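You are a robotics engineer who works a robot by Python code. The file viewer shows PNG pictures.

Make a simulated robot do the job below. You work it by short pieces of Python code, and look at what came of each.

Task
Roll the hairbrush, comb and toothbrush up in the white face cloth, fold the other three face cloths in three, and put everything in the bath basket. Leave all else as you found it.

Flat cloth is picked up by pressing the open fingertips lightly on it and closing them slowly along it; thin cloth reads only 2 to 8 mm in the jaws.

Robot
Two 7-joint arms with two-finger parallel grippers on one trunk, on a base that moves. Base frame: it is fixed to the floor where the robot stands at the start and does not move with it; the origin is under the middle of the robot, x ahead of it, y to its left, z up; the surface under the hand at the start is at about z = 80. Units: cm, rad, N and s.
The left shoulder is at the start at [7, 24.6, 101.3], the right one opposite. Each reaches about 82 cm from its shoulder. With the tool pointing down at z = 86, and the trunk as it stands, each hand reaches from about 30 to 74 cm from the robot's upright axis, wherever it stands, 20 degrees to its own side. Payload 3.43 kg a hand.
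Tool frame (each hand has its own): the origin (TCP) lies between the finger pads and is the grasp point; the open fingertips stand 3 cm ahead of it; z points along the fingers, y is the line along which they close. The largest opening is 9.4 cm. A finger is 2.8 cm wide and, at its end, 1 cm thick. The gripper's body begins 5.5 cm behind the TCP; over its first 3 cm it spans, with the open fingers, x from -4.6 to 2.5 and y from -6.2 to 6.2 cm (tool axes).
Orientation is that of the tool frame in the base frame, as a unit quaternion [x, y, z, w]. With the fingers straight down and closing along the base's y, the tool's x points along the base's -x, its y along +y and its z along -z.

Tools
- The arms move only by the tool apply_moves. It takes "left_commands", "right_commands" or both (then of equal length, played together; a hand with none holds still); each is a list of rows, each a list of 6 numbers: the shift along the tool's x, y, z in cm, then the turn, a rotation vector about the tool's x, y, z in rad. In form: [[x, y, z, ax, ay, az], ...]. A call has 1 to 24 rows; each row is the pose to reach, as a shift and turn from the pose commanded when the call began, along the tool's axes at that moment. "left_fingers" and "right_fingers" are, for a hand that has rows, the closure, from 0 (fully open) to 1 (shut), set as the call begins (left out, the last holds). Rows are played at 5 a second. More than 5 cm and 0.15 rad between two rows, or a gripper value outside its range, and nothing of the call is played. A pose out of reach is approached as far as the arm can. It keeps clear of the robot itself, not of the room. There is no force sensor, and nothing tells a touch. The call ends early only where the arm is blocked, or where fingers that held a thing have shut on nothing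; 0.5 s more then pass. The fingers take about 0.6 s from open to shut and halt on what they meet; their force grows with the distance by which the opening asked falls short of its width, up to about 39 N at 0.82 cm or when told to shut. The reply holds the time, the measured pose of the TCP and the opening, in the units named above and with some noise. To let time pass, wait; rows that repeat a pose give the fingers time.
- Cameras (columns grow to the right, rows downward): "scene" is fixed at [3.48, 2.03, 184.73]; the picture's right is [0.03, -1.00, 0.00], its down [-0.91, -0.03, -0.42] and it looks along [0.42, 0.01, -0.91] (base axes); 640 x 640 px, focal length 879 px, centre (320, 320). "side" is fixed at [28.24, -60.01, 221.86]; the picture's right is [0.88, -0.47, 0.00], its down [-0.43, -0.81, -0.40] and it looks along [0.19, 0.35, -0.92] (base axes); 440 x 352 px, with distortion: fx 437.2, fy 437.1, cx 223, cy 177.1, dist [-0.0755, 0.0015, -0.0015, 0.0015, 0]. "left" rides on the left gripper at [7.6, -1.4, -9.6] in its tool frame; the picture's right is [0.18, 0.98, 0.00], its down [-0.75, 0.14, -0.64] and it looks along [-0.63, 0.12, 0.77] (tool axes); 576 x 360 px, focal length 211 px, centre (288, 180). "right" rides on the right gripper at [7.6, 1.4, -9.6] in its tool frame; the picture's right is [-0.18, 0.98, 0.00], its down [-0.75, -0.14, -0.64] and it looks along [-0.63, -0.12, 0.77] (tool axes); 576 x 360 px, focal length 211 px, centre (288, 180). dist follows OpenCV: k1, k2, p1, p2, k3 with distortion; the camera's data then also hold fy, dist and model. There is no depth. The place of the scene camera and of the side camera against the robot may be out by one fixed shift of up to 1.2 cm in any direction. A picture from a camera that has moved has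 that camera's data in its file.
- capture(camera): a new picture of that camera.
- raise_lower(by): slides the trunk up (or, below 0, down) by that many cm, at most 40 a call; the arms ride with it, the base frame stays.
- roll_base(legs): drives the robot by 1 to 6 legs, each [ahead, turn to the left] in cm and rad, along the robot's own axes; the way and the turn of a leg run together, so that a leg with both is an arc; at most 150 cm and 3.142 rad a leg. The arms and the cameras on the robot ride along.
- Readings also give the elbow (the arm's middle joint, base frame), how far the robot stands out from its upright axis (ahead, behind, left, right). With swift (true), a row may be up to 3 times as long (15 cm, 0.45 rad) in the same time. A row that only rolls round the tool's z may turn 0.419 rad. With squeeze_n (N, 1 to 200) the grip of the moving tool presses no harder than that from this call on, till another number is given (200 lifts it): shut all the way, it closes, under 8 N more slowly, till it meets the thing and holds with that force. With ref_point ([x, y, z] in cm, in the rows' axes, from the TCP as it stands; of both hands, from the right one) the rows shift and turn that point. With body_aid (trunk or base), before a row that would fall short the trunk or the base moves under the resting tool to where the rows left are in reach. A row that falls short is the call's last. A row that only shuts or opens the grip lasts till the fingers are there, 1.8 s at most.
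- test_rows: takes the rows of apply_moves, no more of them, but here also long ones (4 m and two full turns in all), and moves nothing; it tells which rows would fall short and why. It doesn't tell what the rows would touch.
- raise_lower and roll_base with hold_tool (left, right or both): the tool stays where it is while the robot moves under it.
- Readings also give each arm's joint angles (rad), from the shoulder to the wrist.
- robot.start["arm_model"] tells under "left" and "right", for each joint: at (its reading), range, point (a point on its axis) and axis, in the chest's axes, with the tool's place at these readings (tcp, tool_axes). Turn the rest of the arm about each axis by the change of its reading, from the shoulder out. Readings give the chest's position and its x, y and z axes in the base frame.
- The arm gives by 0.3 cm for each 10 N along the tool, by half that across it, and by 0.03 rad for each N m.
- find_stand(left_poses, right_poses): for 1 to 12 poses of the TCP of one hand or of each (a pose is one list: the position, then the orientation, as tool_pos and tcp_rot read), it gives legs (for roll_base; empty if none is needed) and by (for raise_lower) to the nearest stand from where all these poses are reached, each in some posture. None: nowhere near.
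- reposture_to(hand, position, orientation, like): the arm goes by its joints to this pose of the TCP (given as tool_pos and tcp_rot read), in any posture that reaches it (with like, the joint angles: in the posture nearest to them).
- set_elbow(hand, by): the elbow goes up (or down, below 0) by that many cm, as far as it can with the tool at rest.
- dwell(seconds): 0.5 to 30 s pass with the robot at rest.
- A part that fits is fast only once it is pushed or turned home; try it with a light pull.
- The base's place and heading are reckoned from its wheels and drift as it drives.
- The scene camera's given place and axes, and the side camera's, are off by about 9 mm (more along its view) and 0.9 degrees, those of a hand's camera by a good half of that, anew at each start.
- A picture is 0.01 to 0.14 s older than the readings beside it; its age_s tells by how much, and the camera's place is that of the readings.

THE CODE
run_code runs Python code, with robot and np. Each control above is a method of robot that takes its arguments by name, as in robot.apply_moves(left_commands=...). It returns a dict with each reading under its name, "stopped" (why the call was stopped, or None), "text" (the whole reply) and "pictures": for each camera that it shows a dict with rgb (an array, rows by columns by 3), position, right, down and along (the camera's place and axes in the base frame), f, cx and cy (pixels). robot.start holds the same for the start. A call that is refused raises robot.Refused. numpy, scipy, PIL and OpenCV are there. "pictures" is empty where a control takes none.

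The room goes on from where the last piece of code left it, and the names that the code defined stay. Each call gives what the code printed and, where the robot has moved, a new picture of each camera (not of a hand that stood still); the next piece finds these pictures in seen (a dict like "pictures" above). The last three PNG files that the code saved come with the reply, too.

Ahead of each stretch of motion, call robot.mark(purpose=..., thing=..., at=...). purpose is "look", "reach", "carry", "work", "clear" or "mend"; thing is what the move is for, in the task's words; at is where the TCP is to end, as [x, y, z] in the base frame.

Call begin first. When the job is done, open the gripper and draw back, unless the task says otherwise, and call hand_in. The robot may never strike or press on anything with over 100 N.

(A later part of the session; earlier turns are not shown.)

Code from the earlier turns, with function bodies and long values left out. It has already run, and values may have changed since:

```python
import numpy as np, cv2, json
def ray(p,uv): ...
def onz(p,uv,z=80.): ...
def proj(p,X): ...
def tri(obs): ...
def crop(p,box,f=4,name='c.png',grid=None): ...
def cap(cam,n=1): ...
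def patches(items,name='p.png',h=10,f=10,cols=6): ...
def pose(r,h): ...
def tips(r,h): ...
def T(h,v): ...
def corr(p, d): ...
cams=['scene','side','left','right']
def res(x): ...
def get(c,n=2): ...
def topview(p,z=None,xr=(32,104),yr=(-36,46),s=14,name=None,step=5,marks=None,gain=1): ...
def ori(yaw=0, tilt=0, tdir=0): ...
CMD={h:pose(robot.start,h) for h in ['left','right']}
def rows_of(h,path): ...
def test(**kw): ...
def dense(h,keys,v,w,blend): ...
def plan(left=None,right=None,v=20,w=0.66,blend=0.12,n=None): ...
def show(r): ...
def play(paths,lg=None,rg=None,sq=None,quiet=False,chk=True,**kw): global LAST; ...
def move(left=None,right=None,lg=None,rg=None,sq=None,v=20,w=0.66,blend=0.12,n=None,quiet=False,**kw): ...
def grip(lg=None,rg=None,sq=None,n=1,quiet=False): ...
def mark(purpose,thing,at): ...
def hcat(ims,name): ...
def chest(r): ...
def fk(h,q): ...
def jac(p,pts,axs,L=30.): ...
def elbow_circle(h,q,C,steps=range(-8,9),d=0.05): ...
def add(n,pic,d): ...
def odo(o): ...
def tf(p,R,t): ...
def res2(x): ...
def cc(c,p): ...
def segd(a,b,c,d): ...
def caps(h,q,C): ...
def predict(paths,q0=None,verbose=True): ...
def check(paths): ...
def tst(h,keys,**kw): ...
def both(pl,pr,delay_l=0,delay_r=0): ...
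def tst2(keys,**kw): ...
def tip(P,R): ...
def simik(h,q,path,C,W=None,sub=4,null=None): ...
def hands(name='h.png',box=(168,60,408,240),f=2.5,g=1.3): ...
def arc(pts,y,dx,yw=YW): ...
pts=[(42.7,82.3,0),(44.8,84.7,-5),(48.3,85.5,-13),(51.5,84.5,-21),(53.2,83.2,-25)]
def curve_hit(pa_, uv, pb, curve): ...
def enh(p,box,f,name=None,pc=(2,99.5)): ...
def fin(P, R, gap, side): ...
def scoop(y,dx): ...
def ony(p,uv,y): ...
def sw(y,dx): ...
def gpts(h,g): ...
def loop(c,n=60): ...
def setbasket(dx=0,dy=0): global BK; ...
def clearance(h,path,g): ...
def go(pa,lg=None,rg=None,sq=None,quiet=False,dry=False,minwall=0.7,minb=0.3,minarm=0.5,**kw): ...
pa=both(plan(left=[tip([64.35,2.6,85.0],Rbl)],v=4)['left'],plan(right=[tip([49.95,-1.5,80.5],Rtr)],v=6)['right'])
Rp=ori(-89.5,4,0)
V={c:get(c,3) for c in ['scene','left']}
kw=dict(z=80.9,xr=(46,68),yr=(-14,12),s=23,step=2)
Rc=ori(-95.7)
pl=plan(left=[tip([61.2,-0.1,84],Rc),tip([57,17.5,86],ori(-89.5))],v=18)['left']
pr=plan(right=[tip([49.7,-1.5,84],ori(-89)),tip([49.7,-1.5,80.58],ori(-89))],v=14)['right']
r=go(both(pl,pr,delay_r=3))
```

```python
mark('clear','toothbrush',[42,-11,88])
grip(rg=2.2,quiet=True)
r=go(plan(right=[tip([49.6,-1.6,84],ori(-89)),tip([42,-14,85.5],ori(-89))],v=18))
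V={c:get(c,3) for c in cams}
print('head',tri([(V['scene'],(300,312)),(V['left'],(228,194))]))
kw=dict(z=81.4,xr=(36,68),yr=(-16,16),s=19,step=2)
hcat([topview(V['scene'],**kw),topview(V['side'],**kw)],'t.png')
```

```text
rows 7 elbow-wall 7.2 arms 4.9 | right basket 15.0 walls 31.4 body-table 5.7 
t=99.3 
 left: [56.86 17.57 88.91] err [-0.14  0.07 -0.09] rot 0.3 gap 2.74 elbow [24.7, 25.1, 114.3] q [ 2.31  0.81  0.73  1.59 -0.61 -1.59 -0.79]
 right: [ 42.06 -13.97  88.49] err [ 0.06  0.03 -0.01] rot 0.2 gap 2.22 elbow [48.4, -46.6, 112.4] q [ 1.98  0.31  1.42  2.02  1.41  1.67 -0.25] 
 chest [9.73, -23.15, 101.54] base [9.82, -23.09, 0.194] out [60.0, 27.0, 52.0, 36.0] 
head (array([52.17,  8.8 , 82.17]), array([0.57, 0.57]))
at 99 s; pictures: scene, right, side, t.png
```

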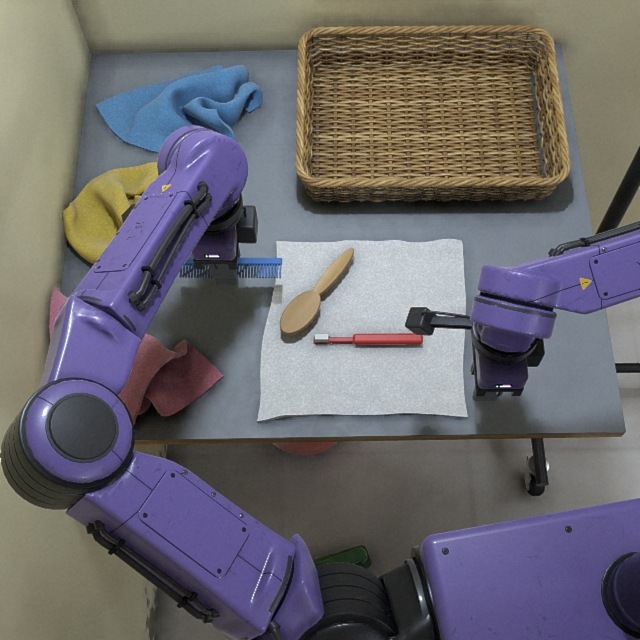

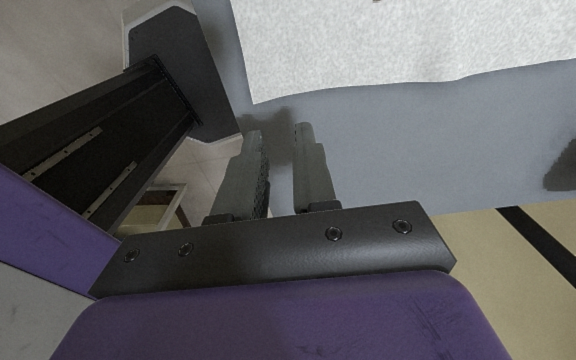

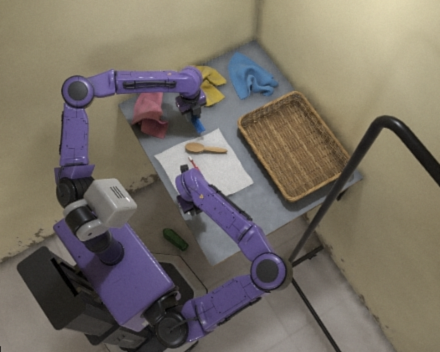

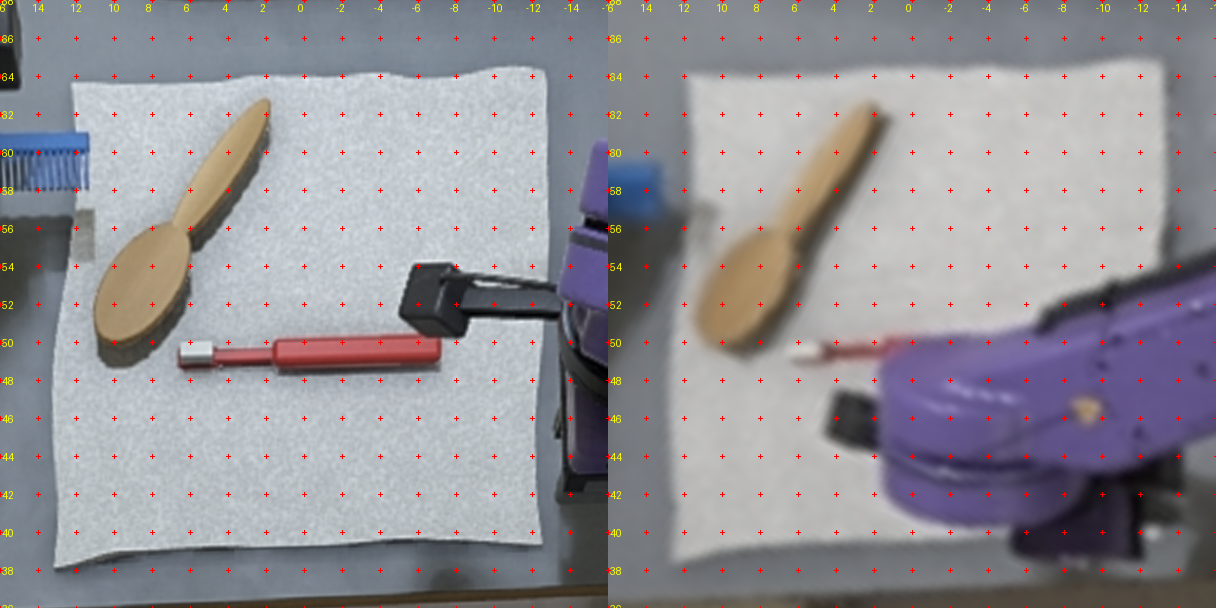

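```python
Rc2=ori(-89,14,180)
mark('mend','comb',[52.7,-1.2,84])
r=go(plan(left=[tip([53,0,85.3],ori(-89,8,180)),tip([52.05,-1.25,83.5],Rc2),tip([52.05,-1.25,81.12],Rc2)],v=14))
grip(lg=3.7,quiet=True)
Rb2=ori(-33.5)
mark('mend','hairbrush',[52.7,8.5,83.9])
r=go(plan(left=[tip([52.4,-1,84],Rc2),tip([52.7,8.5,85],Rb2)],v=14))
V={c:get(c,3) for c in ['scene','left']}
kw=dict(z=81.7,xr=(44,66),yr=(-10,16),s=23,step=2)
hcat([topview(V['scene'],**kw),topview(V['left'],gain=1.2,**kw)],'t.png')
```

```text
rows 10 elbow-wall 7.6 arms 3.9 | left basket 10.3 walls 13.4 body-table 4.3 
t=101.6 
 left: [52.7 -1.2 84. ] err [-0.08  0.05 -0.03] rot 0.5 gap 2.74 elbow [32.3, 16.9, 116.1] q [ 2.21  0.43  0.8   1.71 -0.39 -1.53 -0.45]
 right: [ 42.05 -13.96  88.47] err [ 0.05  0.04 -0.03] rot 0.4 gap 2.22 elbow [48.4, -46.5, 112.4] q [ 1.98  0.3   1.42  2.01  1.42  1.67 -0.25] 
 chest [9.72, -23.17, 101.56] base [9.82, -23.09, 0.194] out [57.0, 27.0, 42.0, 36.0] 
rows 11 elbow-wall 12.7 arms 4.1 | left basket 10.4 walls 25.7 body-table 5.0 
t=105.0 
 left: [52.59  8.56 87.88] err [-0.11  0.06 -0.12] rot 0.5 gap 3.74 elbow [24.2, 20.1, 121.0] q [ 2.57  0.59  0.48  1.89 -0.5  -1.26  0.22]
 right: [ 42.06 -13.96  88.46] err [ 0.06  0.04 -0.04] rot 0.4 gap 2.22 elbow [48.4, -46.5, 112.4] q [ 1.98  0.3   1.42  2.01  1.42  1.67 -0.25] 
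 chest [9.73, -23.17, 101.55] base [9.82, -23.09, 0.194] out [54.0, 27.0, 47.0, 36.0]
at 105 s; pictures: scene, left, side, t.png
```

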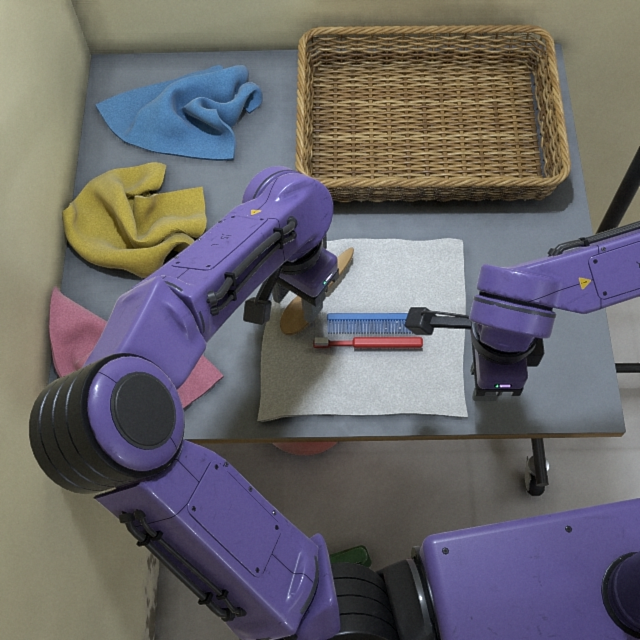

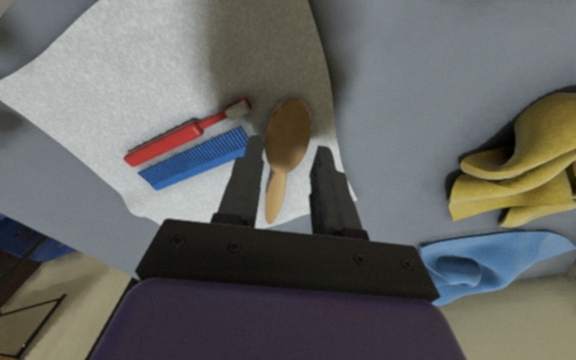

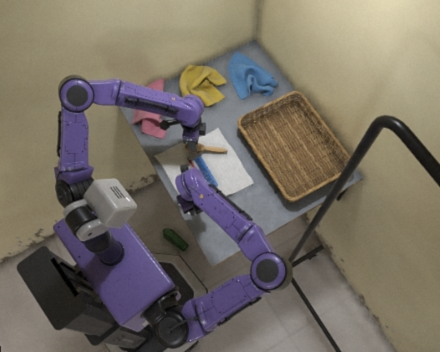

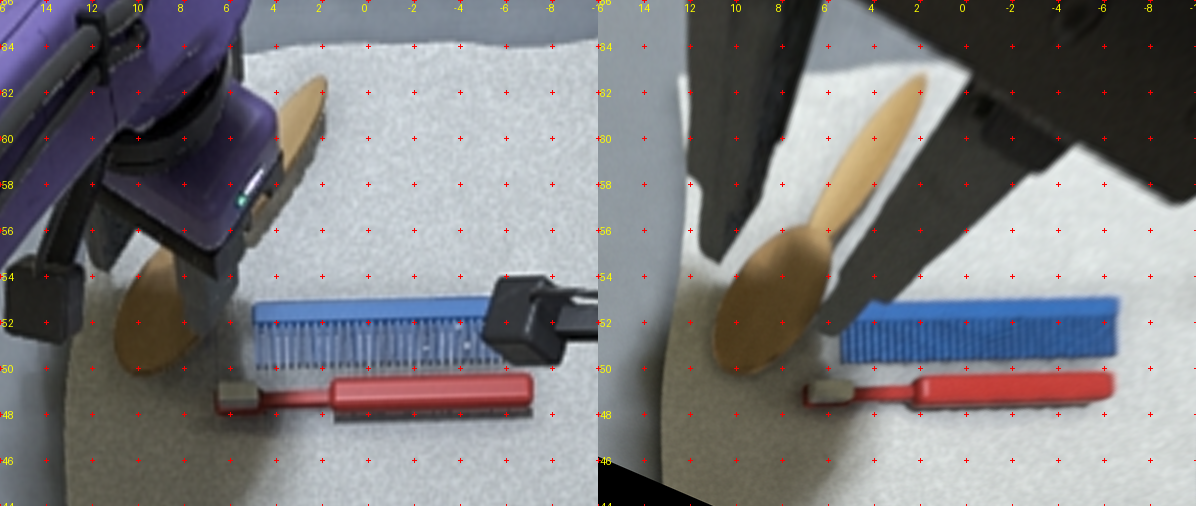

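```python
CMD['left']=(CMD['left'][0]+np.array([-0.1,0.06,-0.1]),CMD['left'][1])
go(plan(left=[tip([53.2,8.3,83],Rb2),tip([53.2,8.3,81.05],Rb2)],v=7),lg=4.8,quiet=True)
r=grip(lg=0,sq=15,quiet=True);print(r['left_finger_gap'],r['left_tool_pos'])
assert 3.3<r['left_finger_gap']<4
Rb3=ori(-89)
r=go(plan(left=[tip([53.2,8.3,83.6],Rb2),tip([51.8,2.8,83.6],Rb3),tip([51.8,2.8,81.7],Rb3)],v=9));hands()
```

```text
rows 5 elbow-wall 12.5 arms 8.3 | left basket 9.9 walls 25.7 body-table 5.1 
3.7 [53.23, 8.32, 84.03]
rows 12 elbow-wall 11.1 arms 4.2 | left basket 10.1 walls 25.8 body-table 5.6 
t=110.2 
 left: [51.81  2.76 84.69] err [ 0.01 -0.04 -0.01] rot 0.3 gap 3.7 elbow [27.2, 21.4, 117.1] q [ 2.35  0.64  0.74  1.95 -0.7  -1.31 -0.45]
 right: [ 42.04 -13.93  88.44] err [ 0.04  0.07 -0.06] rot 0.4 gap 2.22 elbow [48.4, -46.5, 112.4] q [ 1.98  0.3   1.42  2.01  1.42  1.67 -0.25] 
 chest [9.72, -23.13, 101.51] base [9.82, -23.09, 0.194] out [52.0, 27.0, 48.0, 36.0]
at 110 s; pictures: scene, left, side, h.png
```

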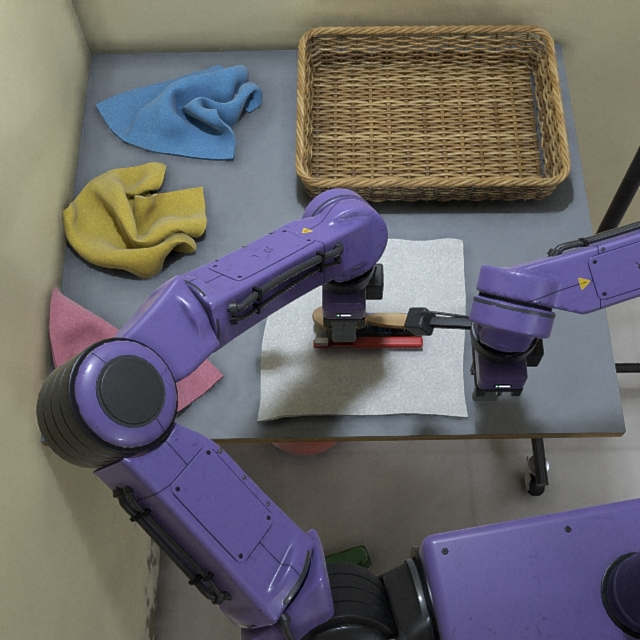

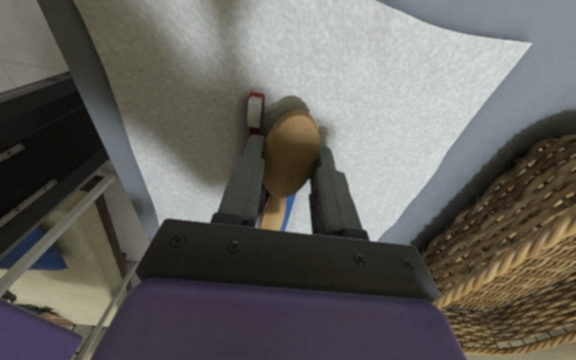

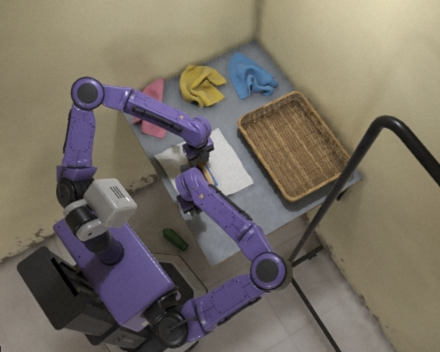

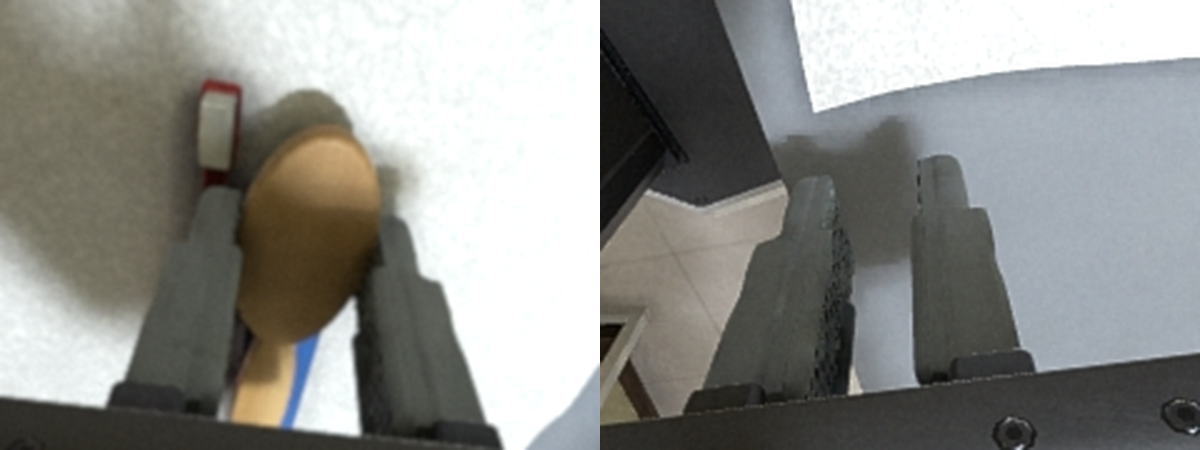

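```python
grip(lg=4.8,quiet=True)
Rn=ori(-88.5)
pl=plan(left=[tip([51.8,2.9,84.5],Rb3),tip([41,10.7,84.5],Rn),tip([40.9,10.7,82.6],Rn)],v=16)['left']
pr=plan(right=[tip([41.4,-10.7,82.6],Rn)],v=8)['right']
mark('reach','white face cloth, near edge',[40.9,10.7,83.15])
r=go(both(pl,pr,delay_r=len(pl)-len(pr)))
V={c:get(c,3) for c in ['scene','left','right']}
kw=dict(z=80.35,xr=(35,59),yr=(-16,16),s=18,step=2)
hcat([topview(V['left'],gain=1.2,**kw),topview(V['right'],gain=1.2,**kw)],'t.png');topview(V['scene'],z=81.6,xr=(36,66),yr=(-16,16),s=24,step=2,name='t2.png')
```

```text
rows 8 elbow-wall 2.8 arms 4.2 | left basket 13.2 walls 18.7 body-table 6.6 | right basket 23.3 walls 40.1 body-table 6.7 
t=112.7 
 left: [40.88 10.61 85.56] err [-0.02 -0.09 -0.04] rot 0.3 gap 4.81 elbow [14.0, 29.6, 111.5] q [ 2.7   1.18  0.48  2.33 -0.83 -1.59 -0.37]
 right: [ 41.49 -10.63  85.54] err [ 0.09  0.07 -0.06] rot 0.4 gap 2.22 elbow [48.8, -42.7, 110.9] q [ 1.92  0.18  1.39  1.92  1.38  1.62 -0.2 ] 
 chest [9.73, -23.15, 101.55] base [9.82, -23.09, 0.194] out [43.0, 27.0, 59.0, 33.0]
at 113 s; pictures: scene, right, left, side, t.png, t2.png
```

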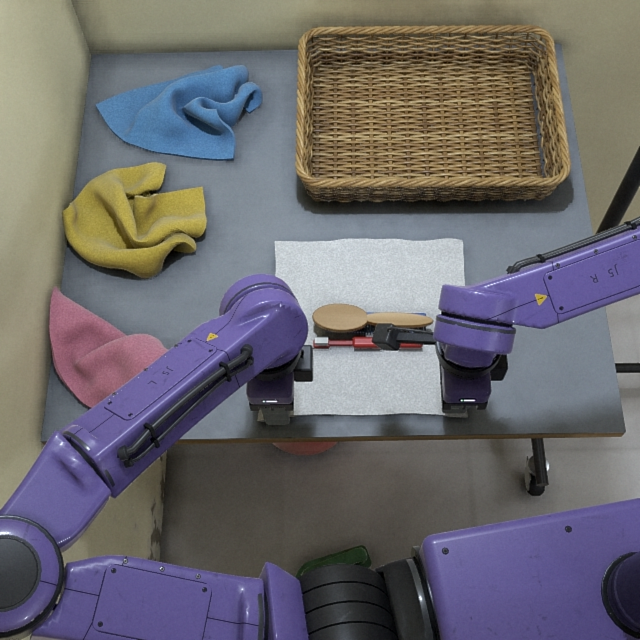

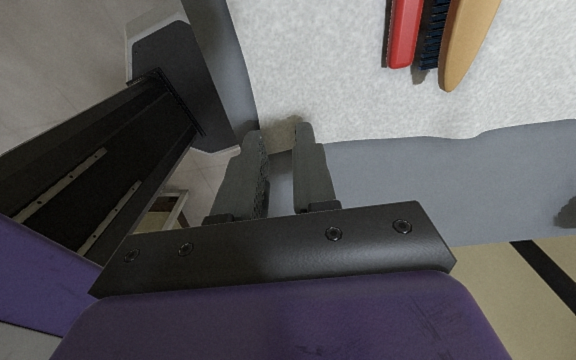

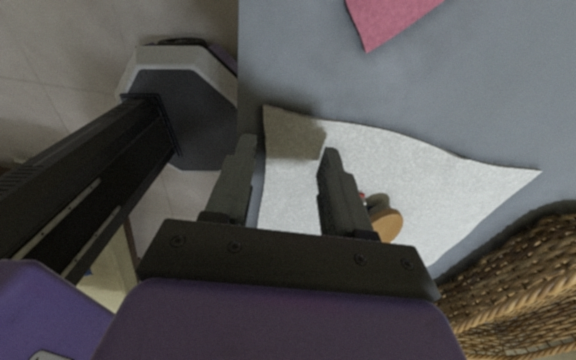

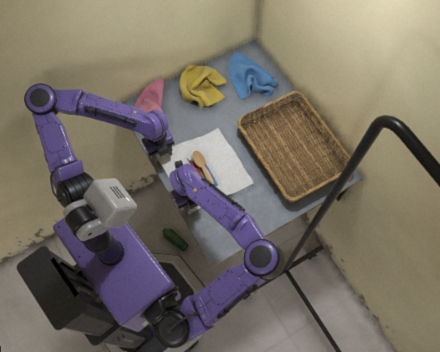

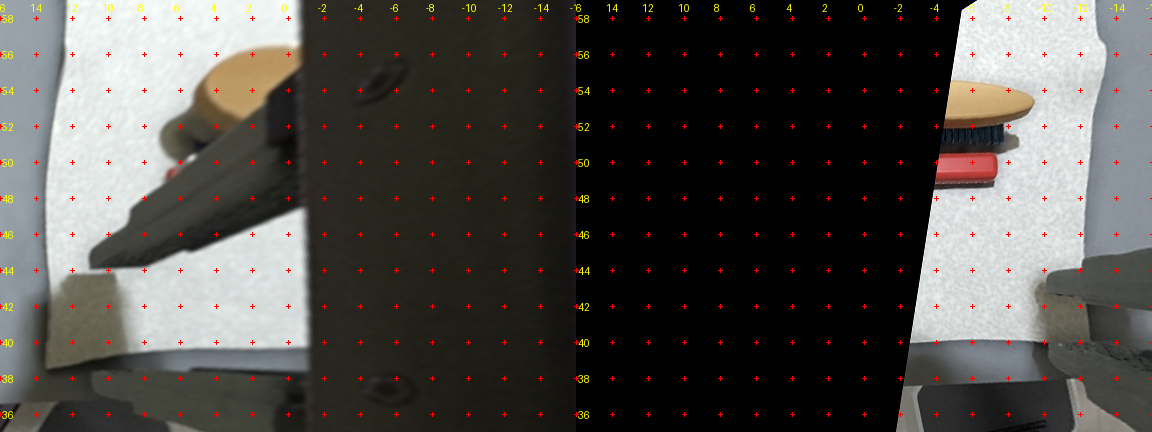

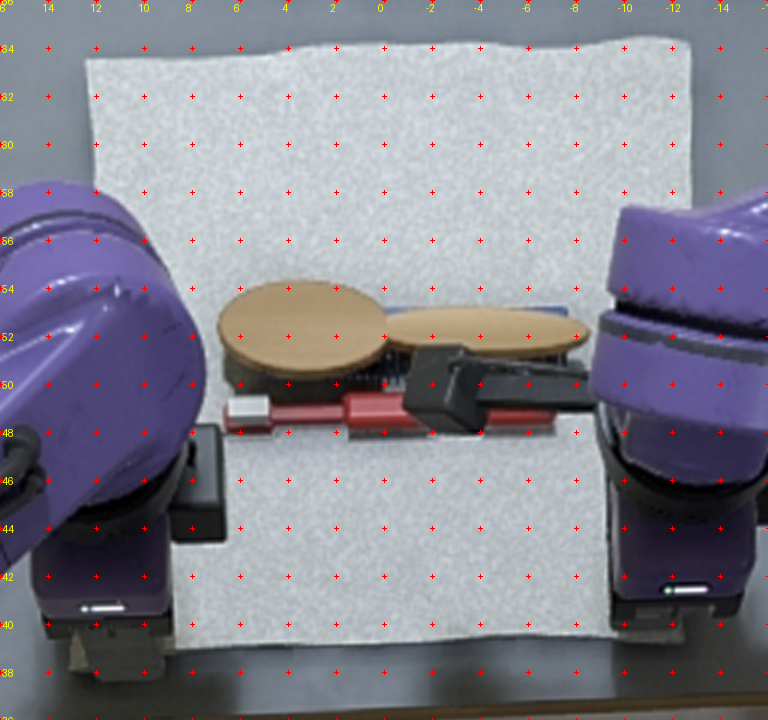

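```python
go(plan(left=[tip([40.65,10.7,80.15],Rn)],right=[tip([41.35,-10.75,80.15],Rn)],v=4),lg=2.0,rg=2.0)
mark('work','white face cloth, pinch the near edge',[40.65,10.7,83.15])
r=grip(lg=0,rg=0,sq=12);hands('h0.png')
assert min(r['left_finger_gap'],r['right_finger_gap'])>0.15
def arc(pts,y,dx,yw=-88.5): return [tip([x_+dx,y,z_],ori(yw,t_,0)) for x_,z_,t_ in pts]
pts=[(41.5,82.6,0),(43.8,85.2,-5),(47.8,86.2,-14),(51.5,85,-24),(53.6,82.9,-32)]
pa=plan(left=arc(pts,10.8,-0.3),right=arc(pts,-10.85,0.3),v=8,blend=0.15)
mark('work','white face cloth, roll over the things',pa['left'][-1][0])
r=go(pa,sq=20);hands();crop(get('scene'),(240,220,480,380),5,'a.png',20)
```

```text
rows 5 elbow-wall 2.1 arms 5.8 | left basket 23.3 walls 18.7 body-table 4.2 | right basket 23.0 walls 40.1 body-table 4.2 
t=114.3 
 left: [40.65 10.63 83.36] err [ 0.   -0.07  0.21] rot 0.5 gap 2.07 elbow [14.3, 29.8, 110.9] q [ 2.65  1.19  0.46  2.34 -0.93 -1.53 -0.37]
 right: [ 41.38 -10.71  83.27] err [0.03 0.04 0.12] rot 0.4 gap 1.92 elbow [49.1, -42.4, 109.8] q [ 1.88  0.17  1.36  1.93  1.34  1.58 -0.17] 
 chest [9.67, -23.2, 101.56] base [9.82, -23.09, 0.194] out [42.0, 27.0, 59.0, 33.0] 
t=119.4 
 left: [40.62 10.61 83.36] err [-0.03 -0.09  0.21] rot 0.8 gap 0.48 elbow [14.2, 29.9, 110.8] q [ 2.66  1.2   0.45  2.34 -0.93 -1.53 -0.37]
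 right: [ 41.33 -10.76  83.28] err [-0.02 -0.01  0.13] rot 0.4 gap 0.0 elbow [49.1, -42.5, 109.79] q [ 1.88  0.17  1.36  1.94  1.34  1.58 -0.17] 
 chest [9.64, -23.22, 101.55] base [9.82, -23.09, 0.194] out [42.0, 27.0, 59.0, 33.0] 
Traceback (most recent call last):
  File "code61", line 5, in <module>
    assert min(r['left_finger_gap'],r['right_finger_gap'])>0.15
           ^^^^^^^^^^^^^^^^^^^^^^^^^^^^^^^^^^^^^^^^^^^^^^^^^^^^
AssertionError
at 119 s; pictures: scene, right, left, side, h0.png
```

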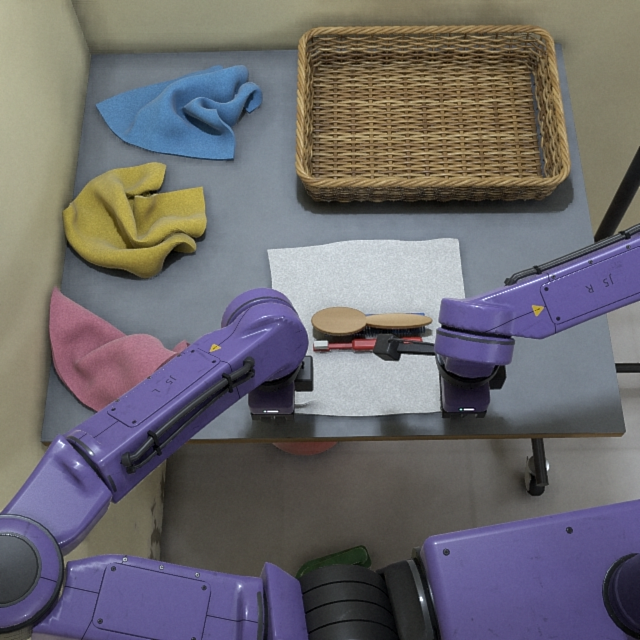

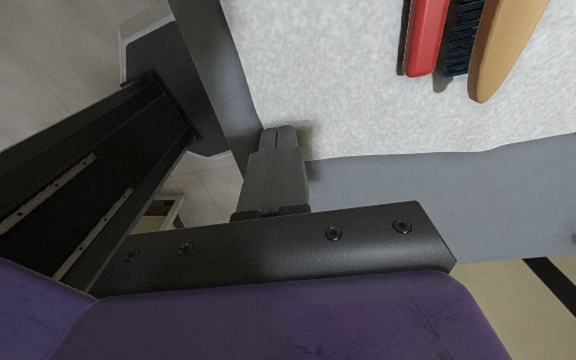

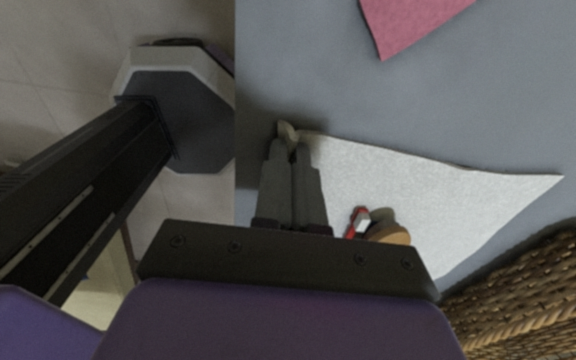

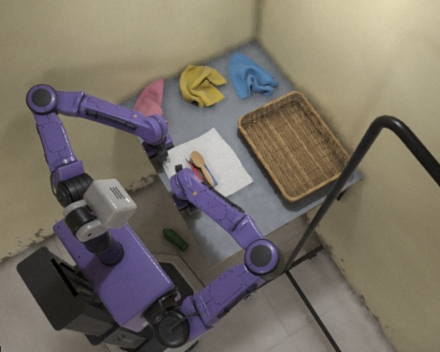

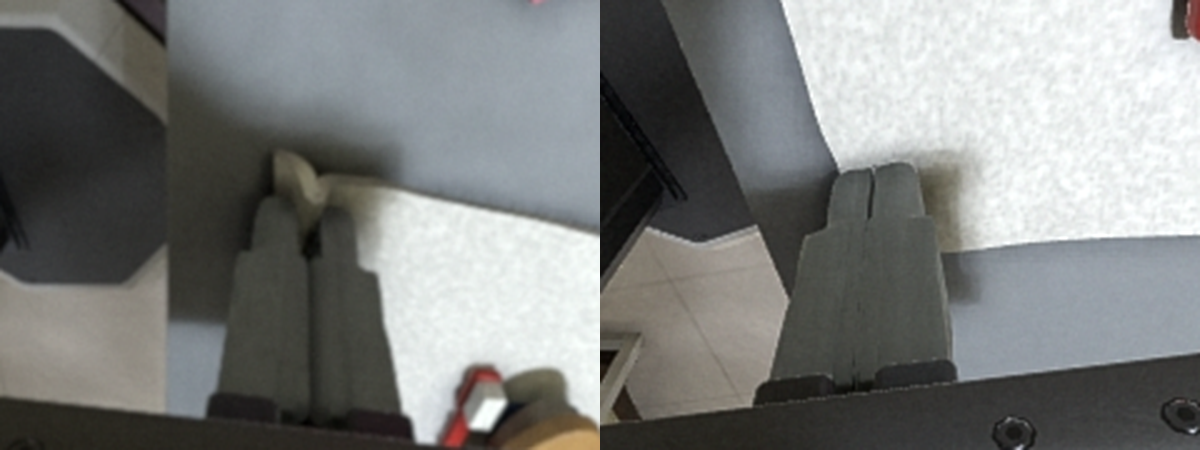

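```python
V={'right':get('right',2)}
print([onz(V['right'],uv,80.35) for uv in [(262,127),(257,113),(250,90),(310,160),(330,158)]])
mark('mend','white face cloth, near edge',[42.1,-10.6,83.1])
go(plan(right=[tip([41.6,-10.7,81.4],Rn)],n=1),quiet=True)
go(plan(right=[tip([42.05,-10.5,81.2],Rn),tip([42.05,-10.5,80.05],Rn)],v=2.5,blend=0.05),rg=2.8)
r=grip(rg=0,sq=7);hands()
```

```text
[array([40.48, -9.11, 80.35]), array([40.39, -8.15, 80.35]), array([40.31, -6.76, 80.35]), array([ 43.36, -12.13,  80.35]), array([ 44.79, -12.17,  80.35])]
rows 1 elbow-wall 2.1 arms 5.7 | right basket 22.9 walls 40.1 body-table 5.5 
rows 5 elbow-wall 2.1 arms 5.6 | right basket 22.2 walls 40.0 body-table 4.1 
t=121.2 
 left: [40.62 10.6  83.36] err [-0.03 -0.1   0.21] rot 0.8 gap 0.48 elbow [14.2, 29.9, 110.8] q [ 2.66  1.2   0.45  2.34 -0.93 -1.53 -0.37]
 right: [ 42.04 -10.51  83.28] err [-0.01 -0.01  0.23] rot 0.3 gap 2.81 elbow [49.1, -42.4, 109.8] q [ 1.88  0.17  1.35  1.91  1.34  1.58 -0.19] 
 chest [9.66, -23.24, 101.56] base [9.82, -23.09, 0.194] out [42.0, 27.0, 59.0, 33.0] 
t=123.9 
 left: [40.62 10.6  83.36] err [-0.03 -0.1   0.21] rot 0.8 gap 0.48 elbow [14.2, 29.9, 110.8] q [ 2.66  1.2   0.45  2.34 -0.93 -1.53 -0.37]
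 right: [ 42.04 -10.52  83.32] err [-0.01 -0.02  0.27] rot 0.2 gap 0.44 elbow [49.2, -42.5, 109.7] q [ 1.88  0.17  1.36  1.91  1.35  1.58 -0.19] 
 chest [9.65, -23.23, 101.55] base [9.82, -23.09, 0.194] out [42.0, 27.0, 59.0, 33.0]
at 124 s; pictures: scene, right, side, h.png
```

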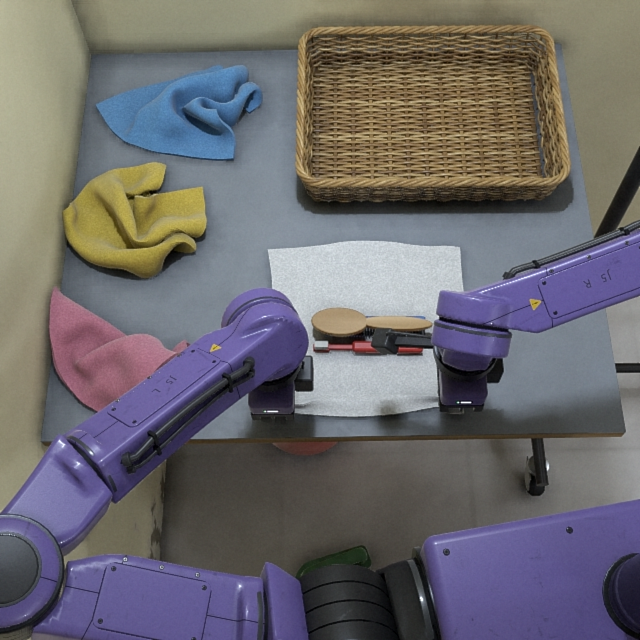

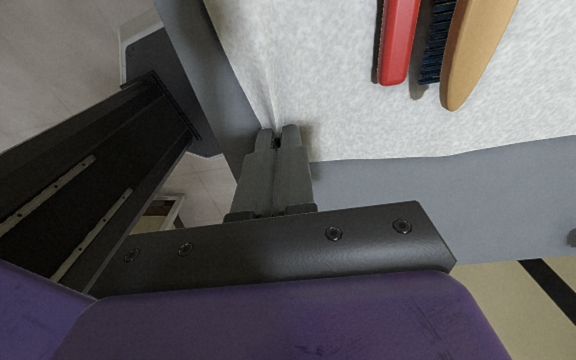

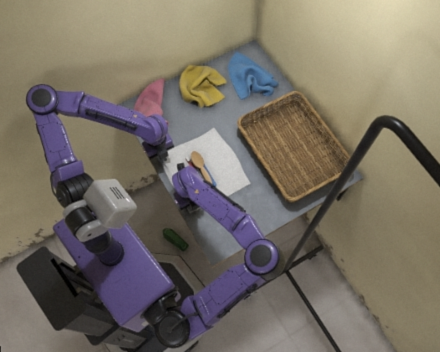

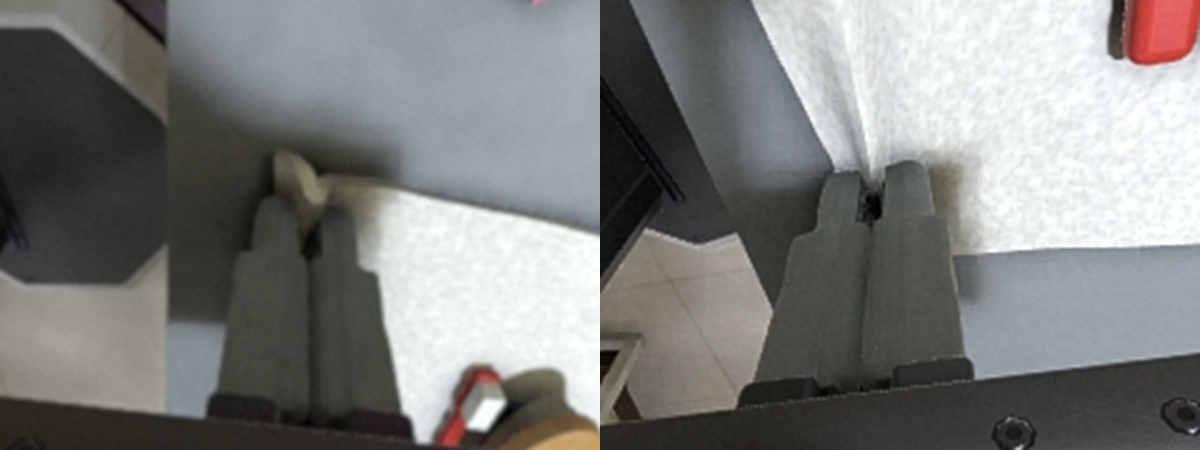

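```python
def arc(pts,y,yw=-88.5): return [tip([x_,y,z_],ori(yw,t_,0)) for x_,z_,t_ in pts]
L=[(41.3,82.8,0),(43.6,85.8,-6),(48,87.0,-16),(52.2,85.6,-28),(54.4,83.3,-38)]
Rr_=[(42.7,82.4,0),(44.7,84.8,-6),(48.2,85.7,-16),(51.7,84.8,-28),(53.8,83.2,-38)]
pa=plan(left=arc(L,10.8),right=arc(Rr_,-10.75),v=8,blend=0.15)
mark('work','white face cloth, roll over the things',pa['left'][-1][0])
r=go(pa,sq=20);hands();crop(get('scene'),(240,220,480,380),5,'a.png',20)
```

```text
rows 16 elbow-wall 2.3 arms 5.8 | left basket 4.5 walls 18.6 body-table 4.6 | right basket 5.3 walls 26.7 body-table 4.4 
t=127.7 
 left: [56.17 10.75 85.69] err [-0.08 -0.05  0.03] rot 0.6 gap 0.41 elbow [36.2, 14.2, 111.8] q [ 2.03  0.29  0.59  1.07  0.23 -2.29 -0.55]
 right: [ 55.67 -10.72  85.5 ] err [ 0.02  0.03 -0.06] rot 0.1 gap 0.41 elbow [49.5, -38.8, 105.0] q [ 1.72  0.05  1.26  0.98  1.71  2.14 -1.25] 
 chest [9.71, -23.16, 101.6] base [9.82, -23.09, 0.194] out [69.0, 27.0, 39.0, 31.0]
at 128 s; pictures: scene, right, left, side, h.png, a.png
```

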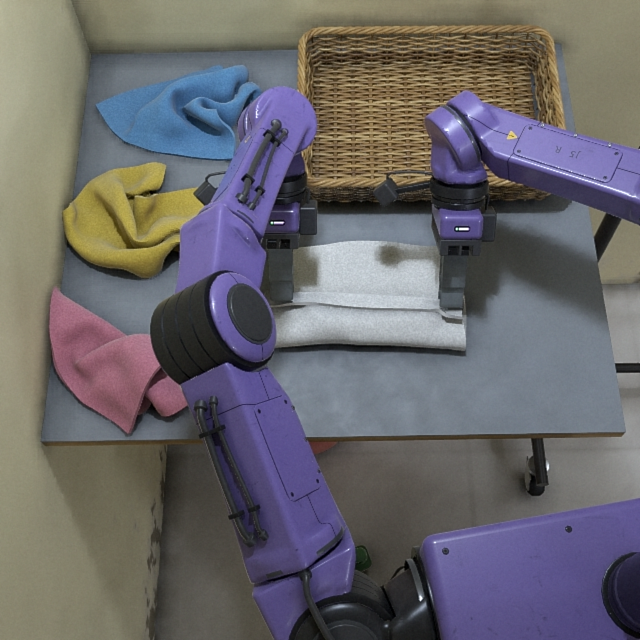

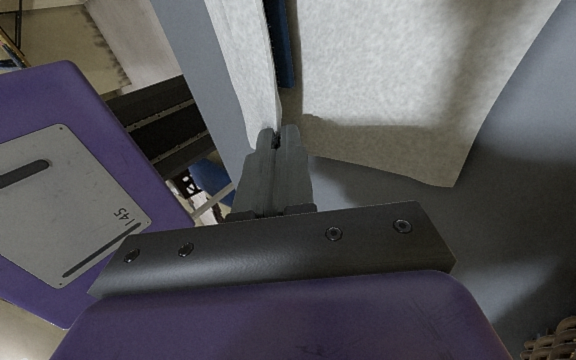

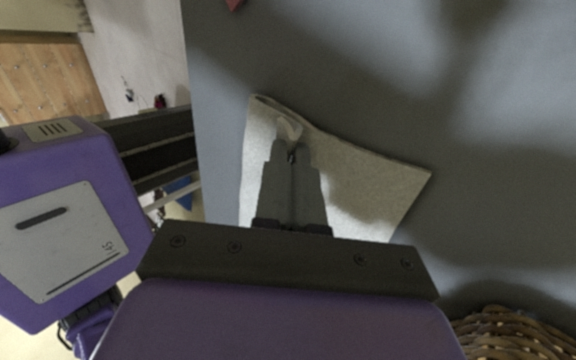

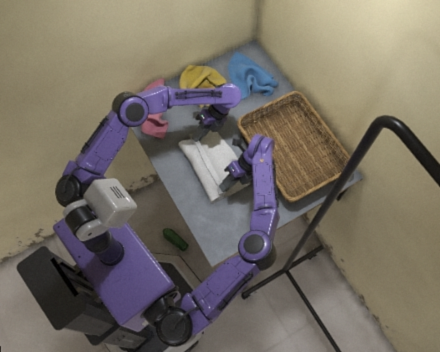

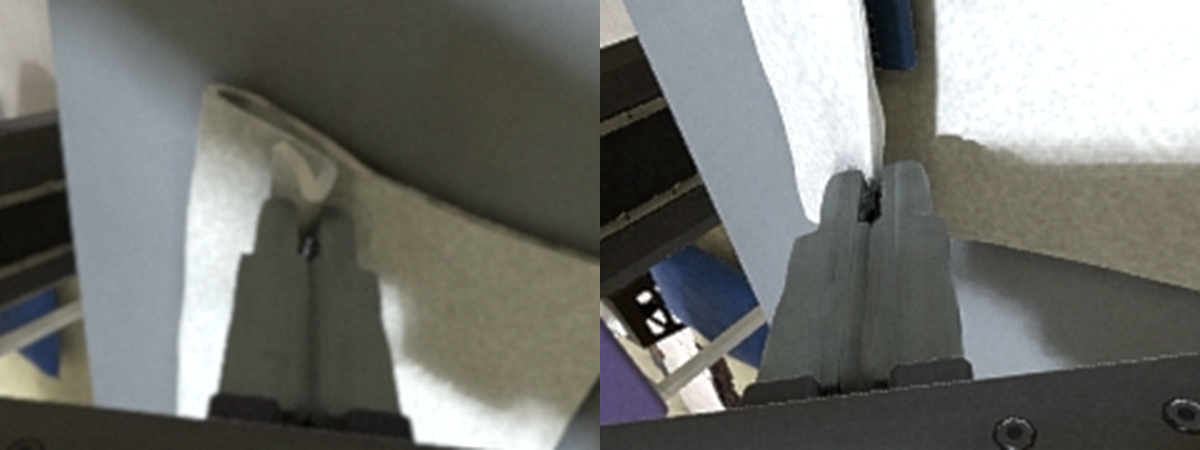

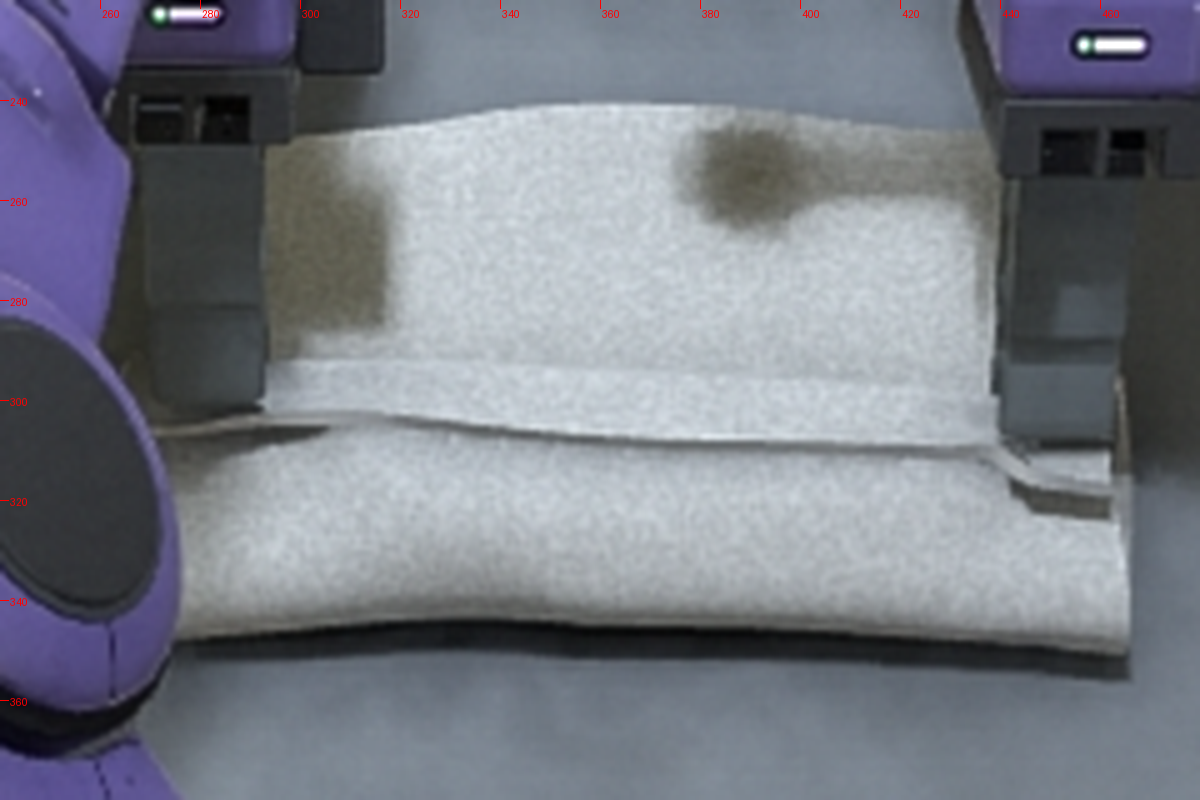

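```python
Rz=ori(-88.5,-40,0)
go(plan(left=[tip([54.9,10.7,81.9],Rz)],right=[tip([54.3,-10.7,81.9],Rz)],v=3,blend=0.06),quiet=True)
crop(get('scene'),(240,220,480,380),5,'a0.png',20)
mark('clear','white face cloth, near edge',[60,12,90])
grip(lg=2.8,rg=2.8,quiet=True)
r=go(plan(left=[tip([56.5,11,84.5],Rz),tip([60,13,86.5],ori(-88.5,-15,0))],right=[tip([56,-11,84.5],Rz),tip([60,-12,86.5],ori(-88.5,-15,0))],v=12))
V={c:get(c,4) for c in cams}
crop(V['scene'],(240,220,480,380),5,'a.png',20);hands(box=(130,0,400,200),f=2.3)
```

```text
rows 4 elbow-wall 19.0 arms 5.8 | left basket 3.0 walls 19.5 body-table 3.8 | right basket 3.9 walls 25.6 body-table 3.8 
rows 7 elbow-wall 15.7 arms 5.9 | left basket 2.9 walls 17.3 body-table 3.6 | right basket 3.8 walls 24.6 body-table 3.6 
t=132.9 
 left: [60.74 13.01 89.42] err [-0.04  0.01  0.02] rot 0.4 gap 2.81 elbow [32.9, 17.3, 114.6] q [ 2.16  0.43  0.69  1.18 -0.17 -1.89 -0.75]
 right: [ 60.84 -11.96  89.32] err [ 0.06  0.04 -0.08] rot 0.3 gap 2.81 elbow [49.0, -41.0, 109.6] q [ 1.88  0.12  1.27  1.11  1.57  1.95 -1.11] 
 chest [9.74, -23.15, 101.55] base [9.82, -23.09, 0.194] out [68.0, 27.0, 43.0, 33.0]
at 133 s; pictures: scene, right, left, side, a0.png, a.png, h.png
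```

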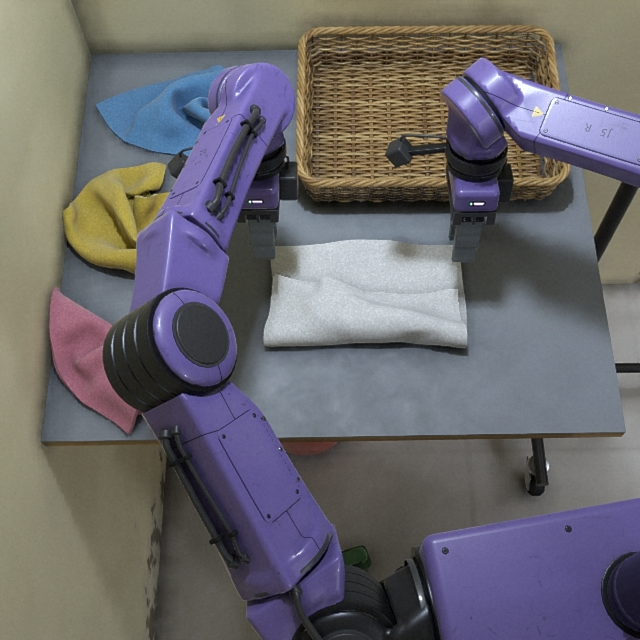

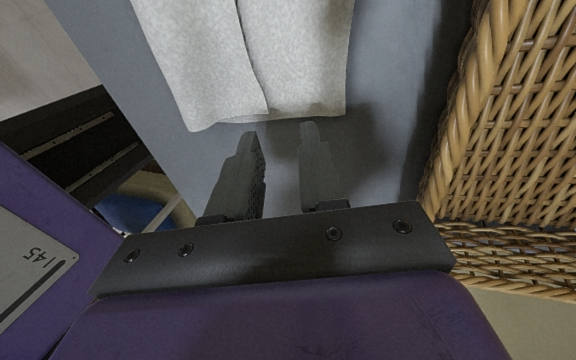

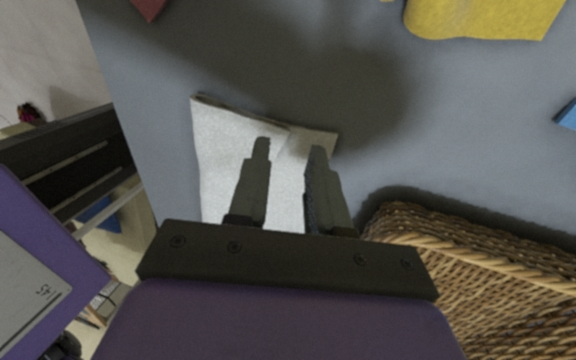

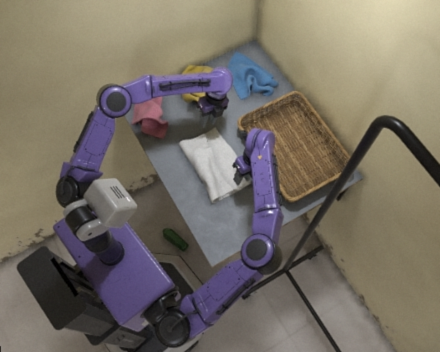

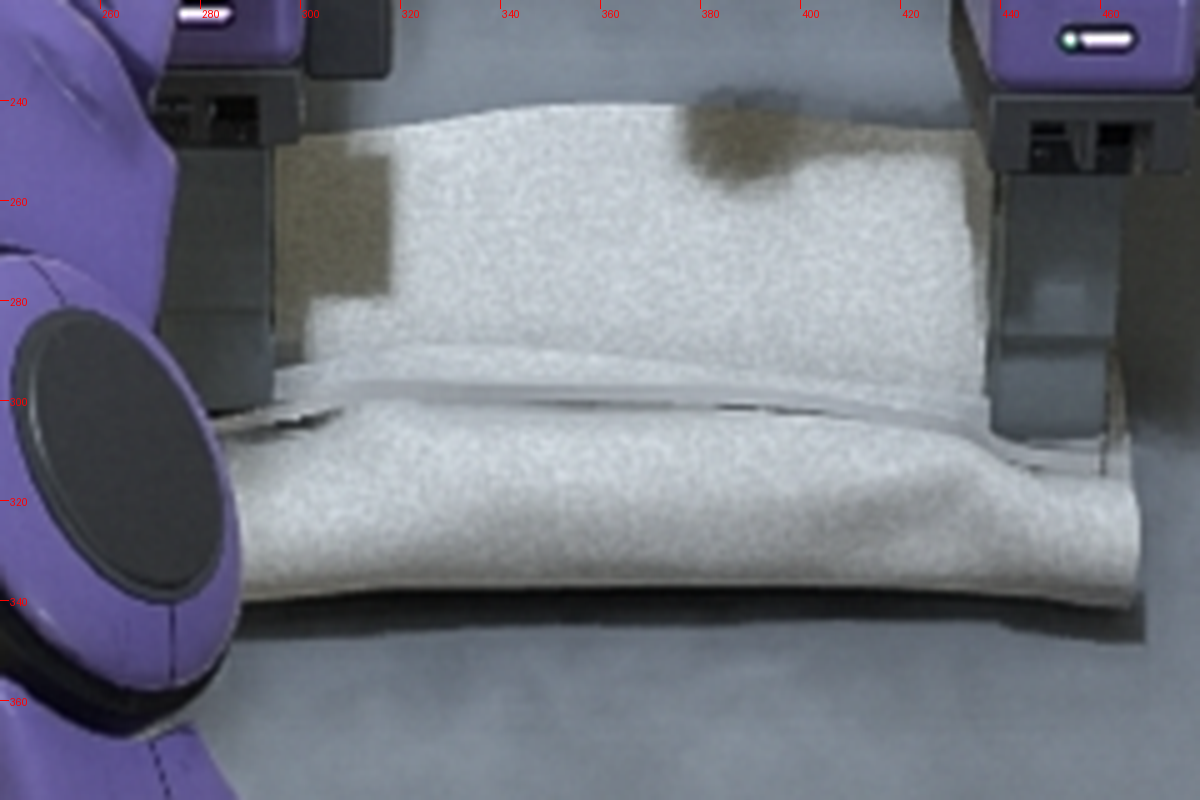

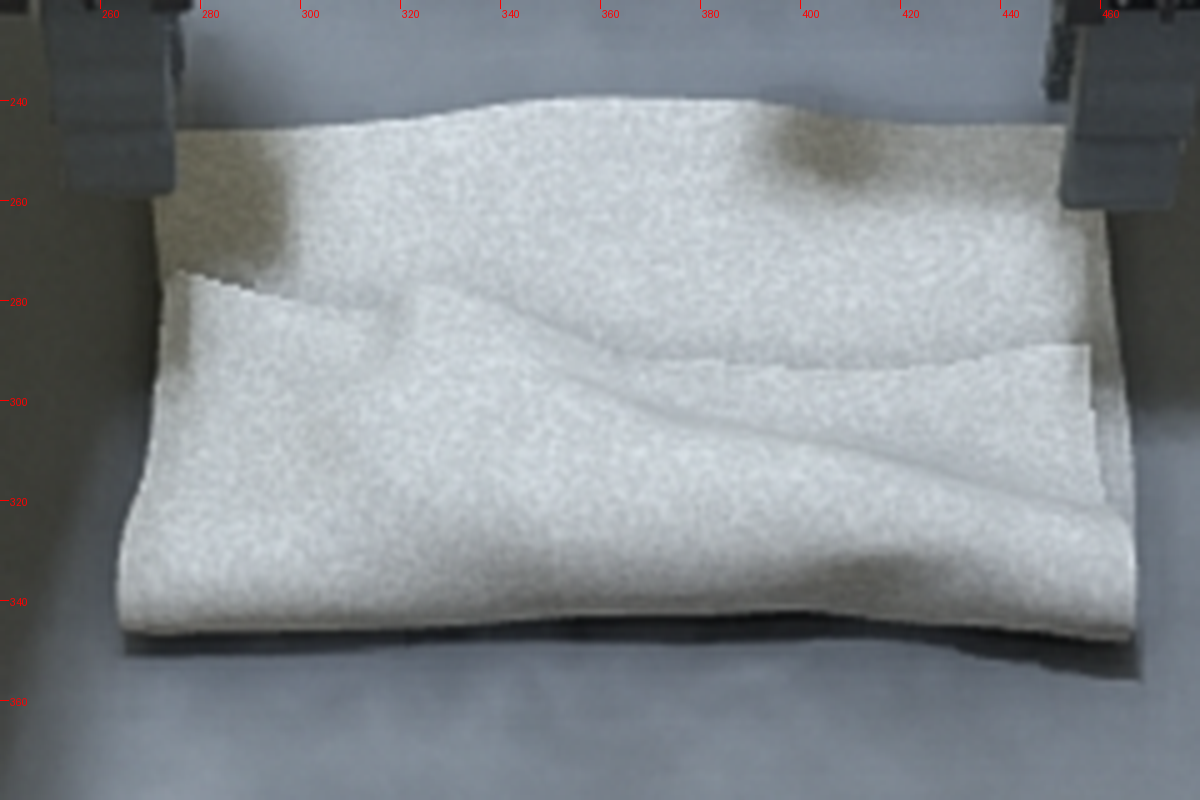

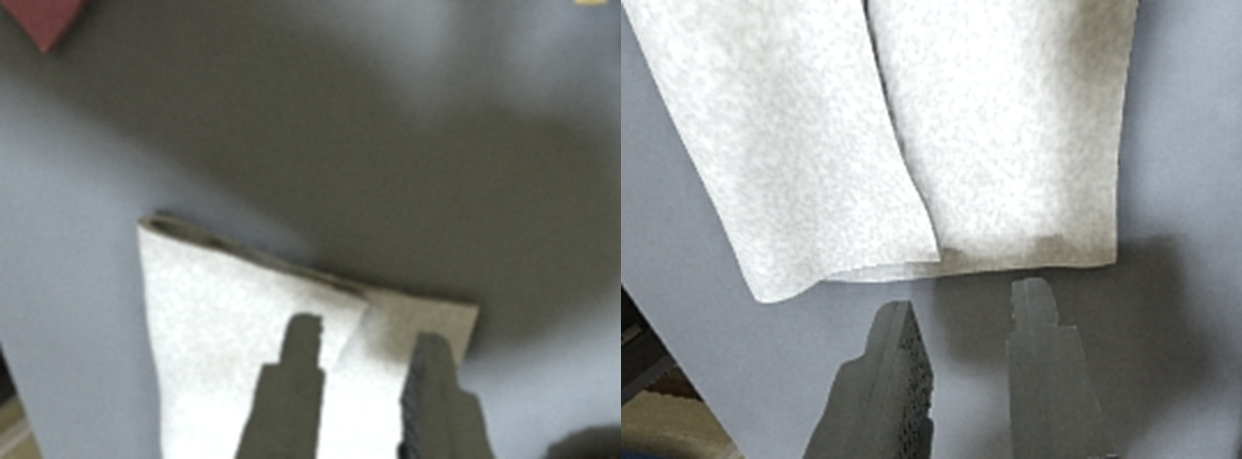

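```python
kw=dict(z=80.35,xr=(44,68),yr=(-16,16),s=18,step=2)
hcat([topview(V['left'],gain=1.1,**kw),topview(V['right'],gain=1.0,**kw)],'t.png');topview(V['scene'],z=80.35,xr=(44,68),yr=(-16,16),s=32,step=2,name='t2.png')
print('flapL',tri([(V['scene'],(275,273)),(V['left'],(290,128))]),'flapR',tri([(V['scene'],(458,289)),(V['right'],(269,113))]))
```

```text
flapL (array([58.91, 12.4 , 80.73]), array([0.28, 0.28])) flapR (array([ 57.29, -11.99,  80.69]), array([0.01, 0.01]))
at 133 s; pictures: t.png, t2.png
```

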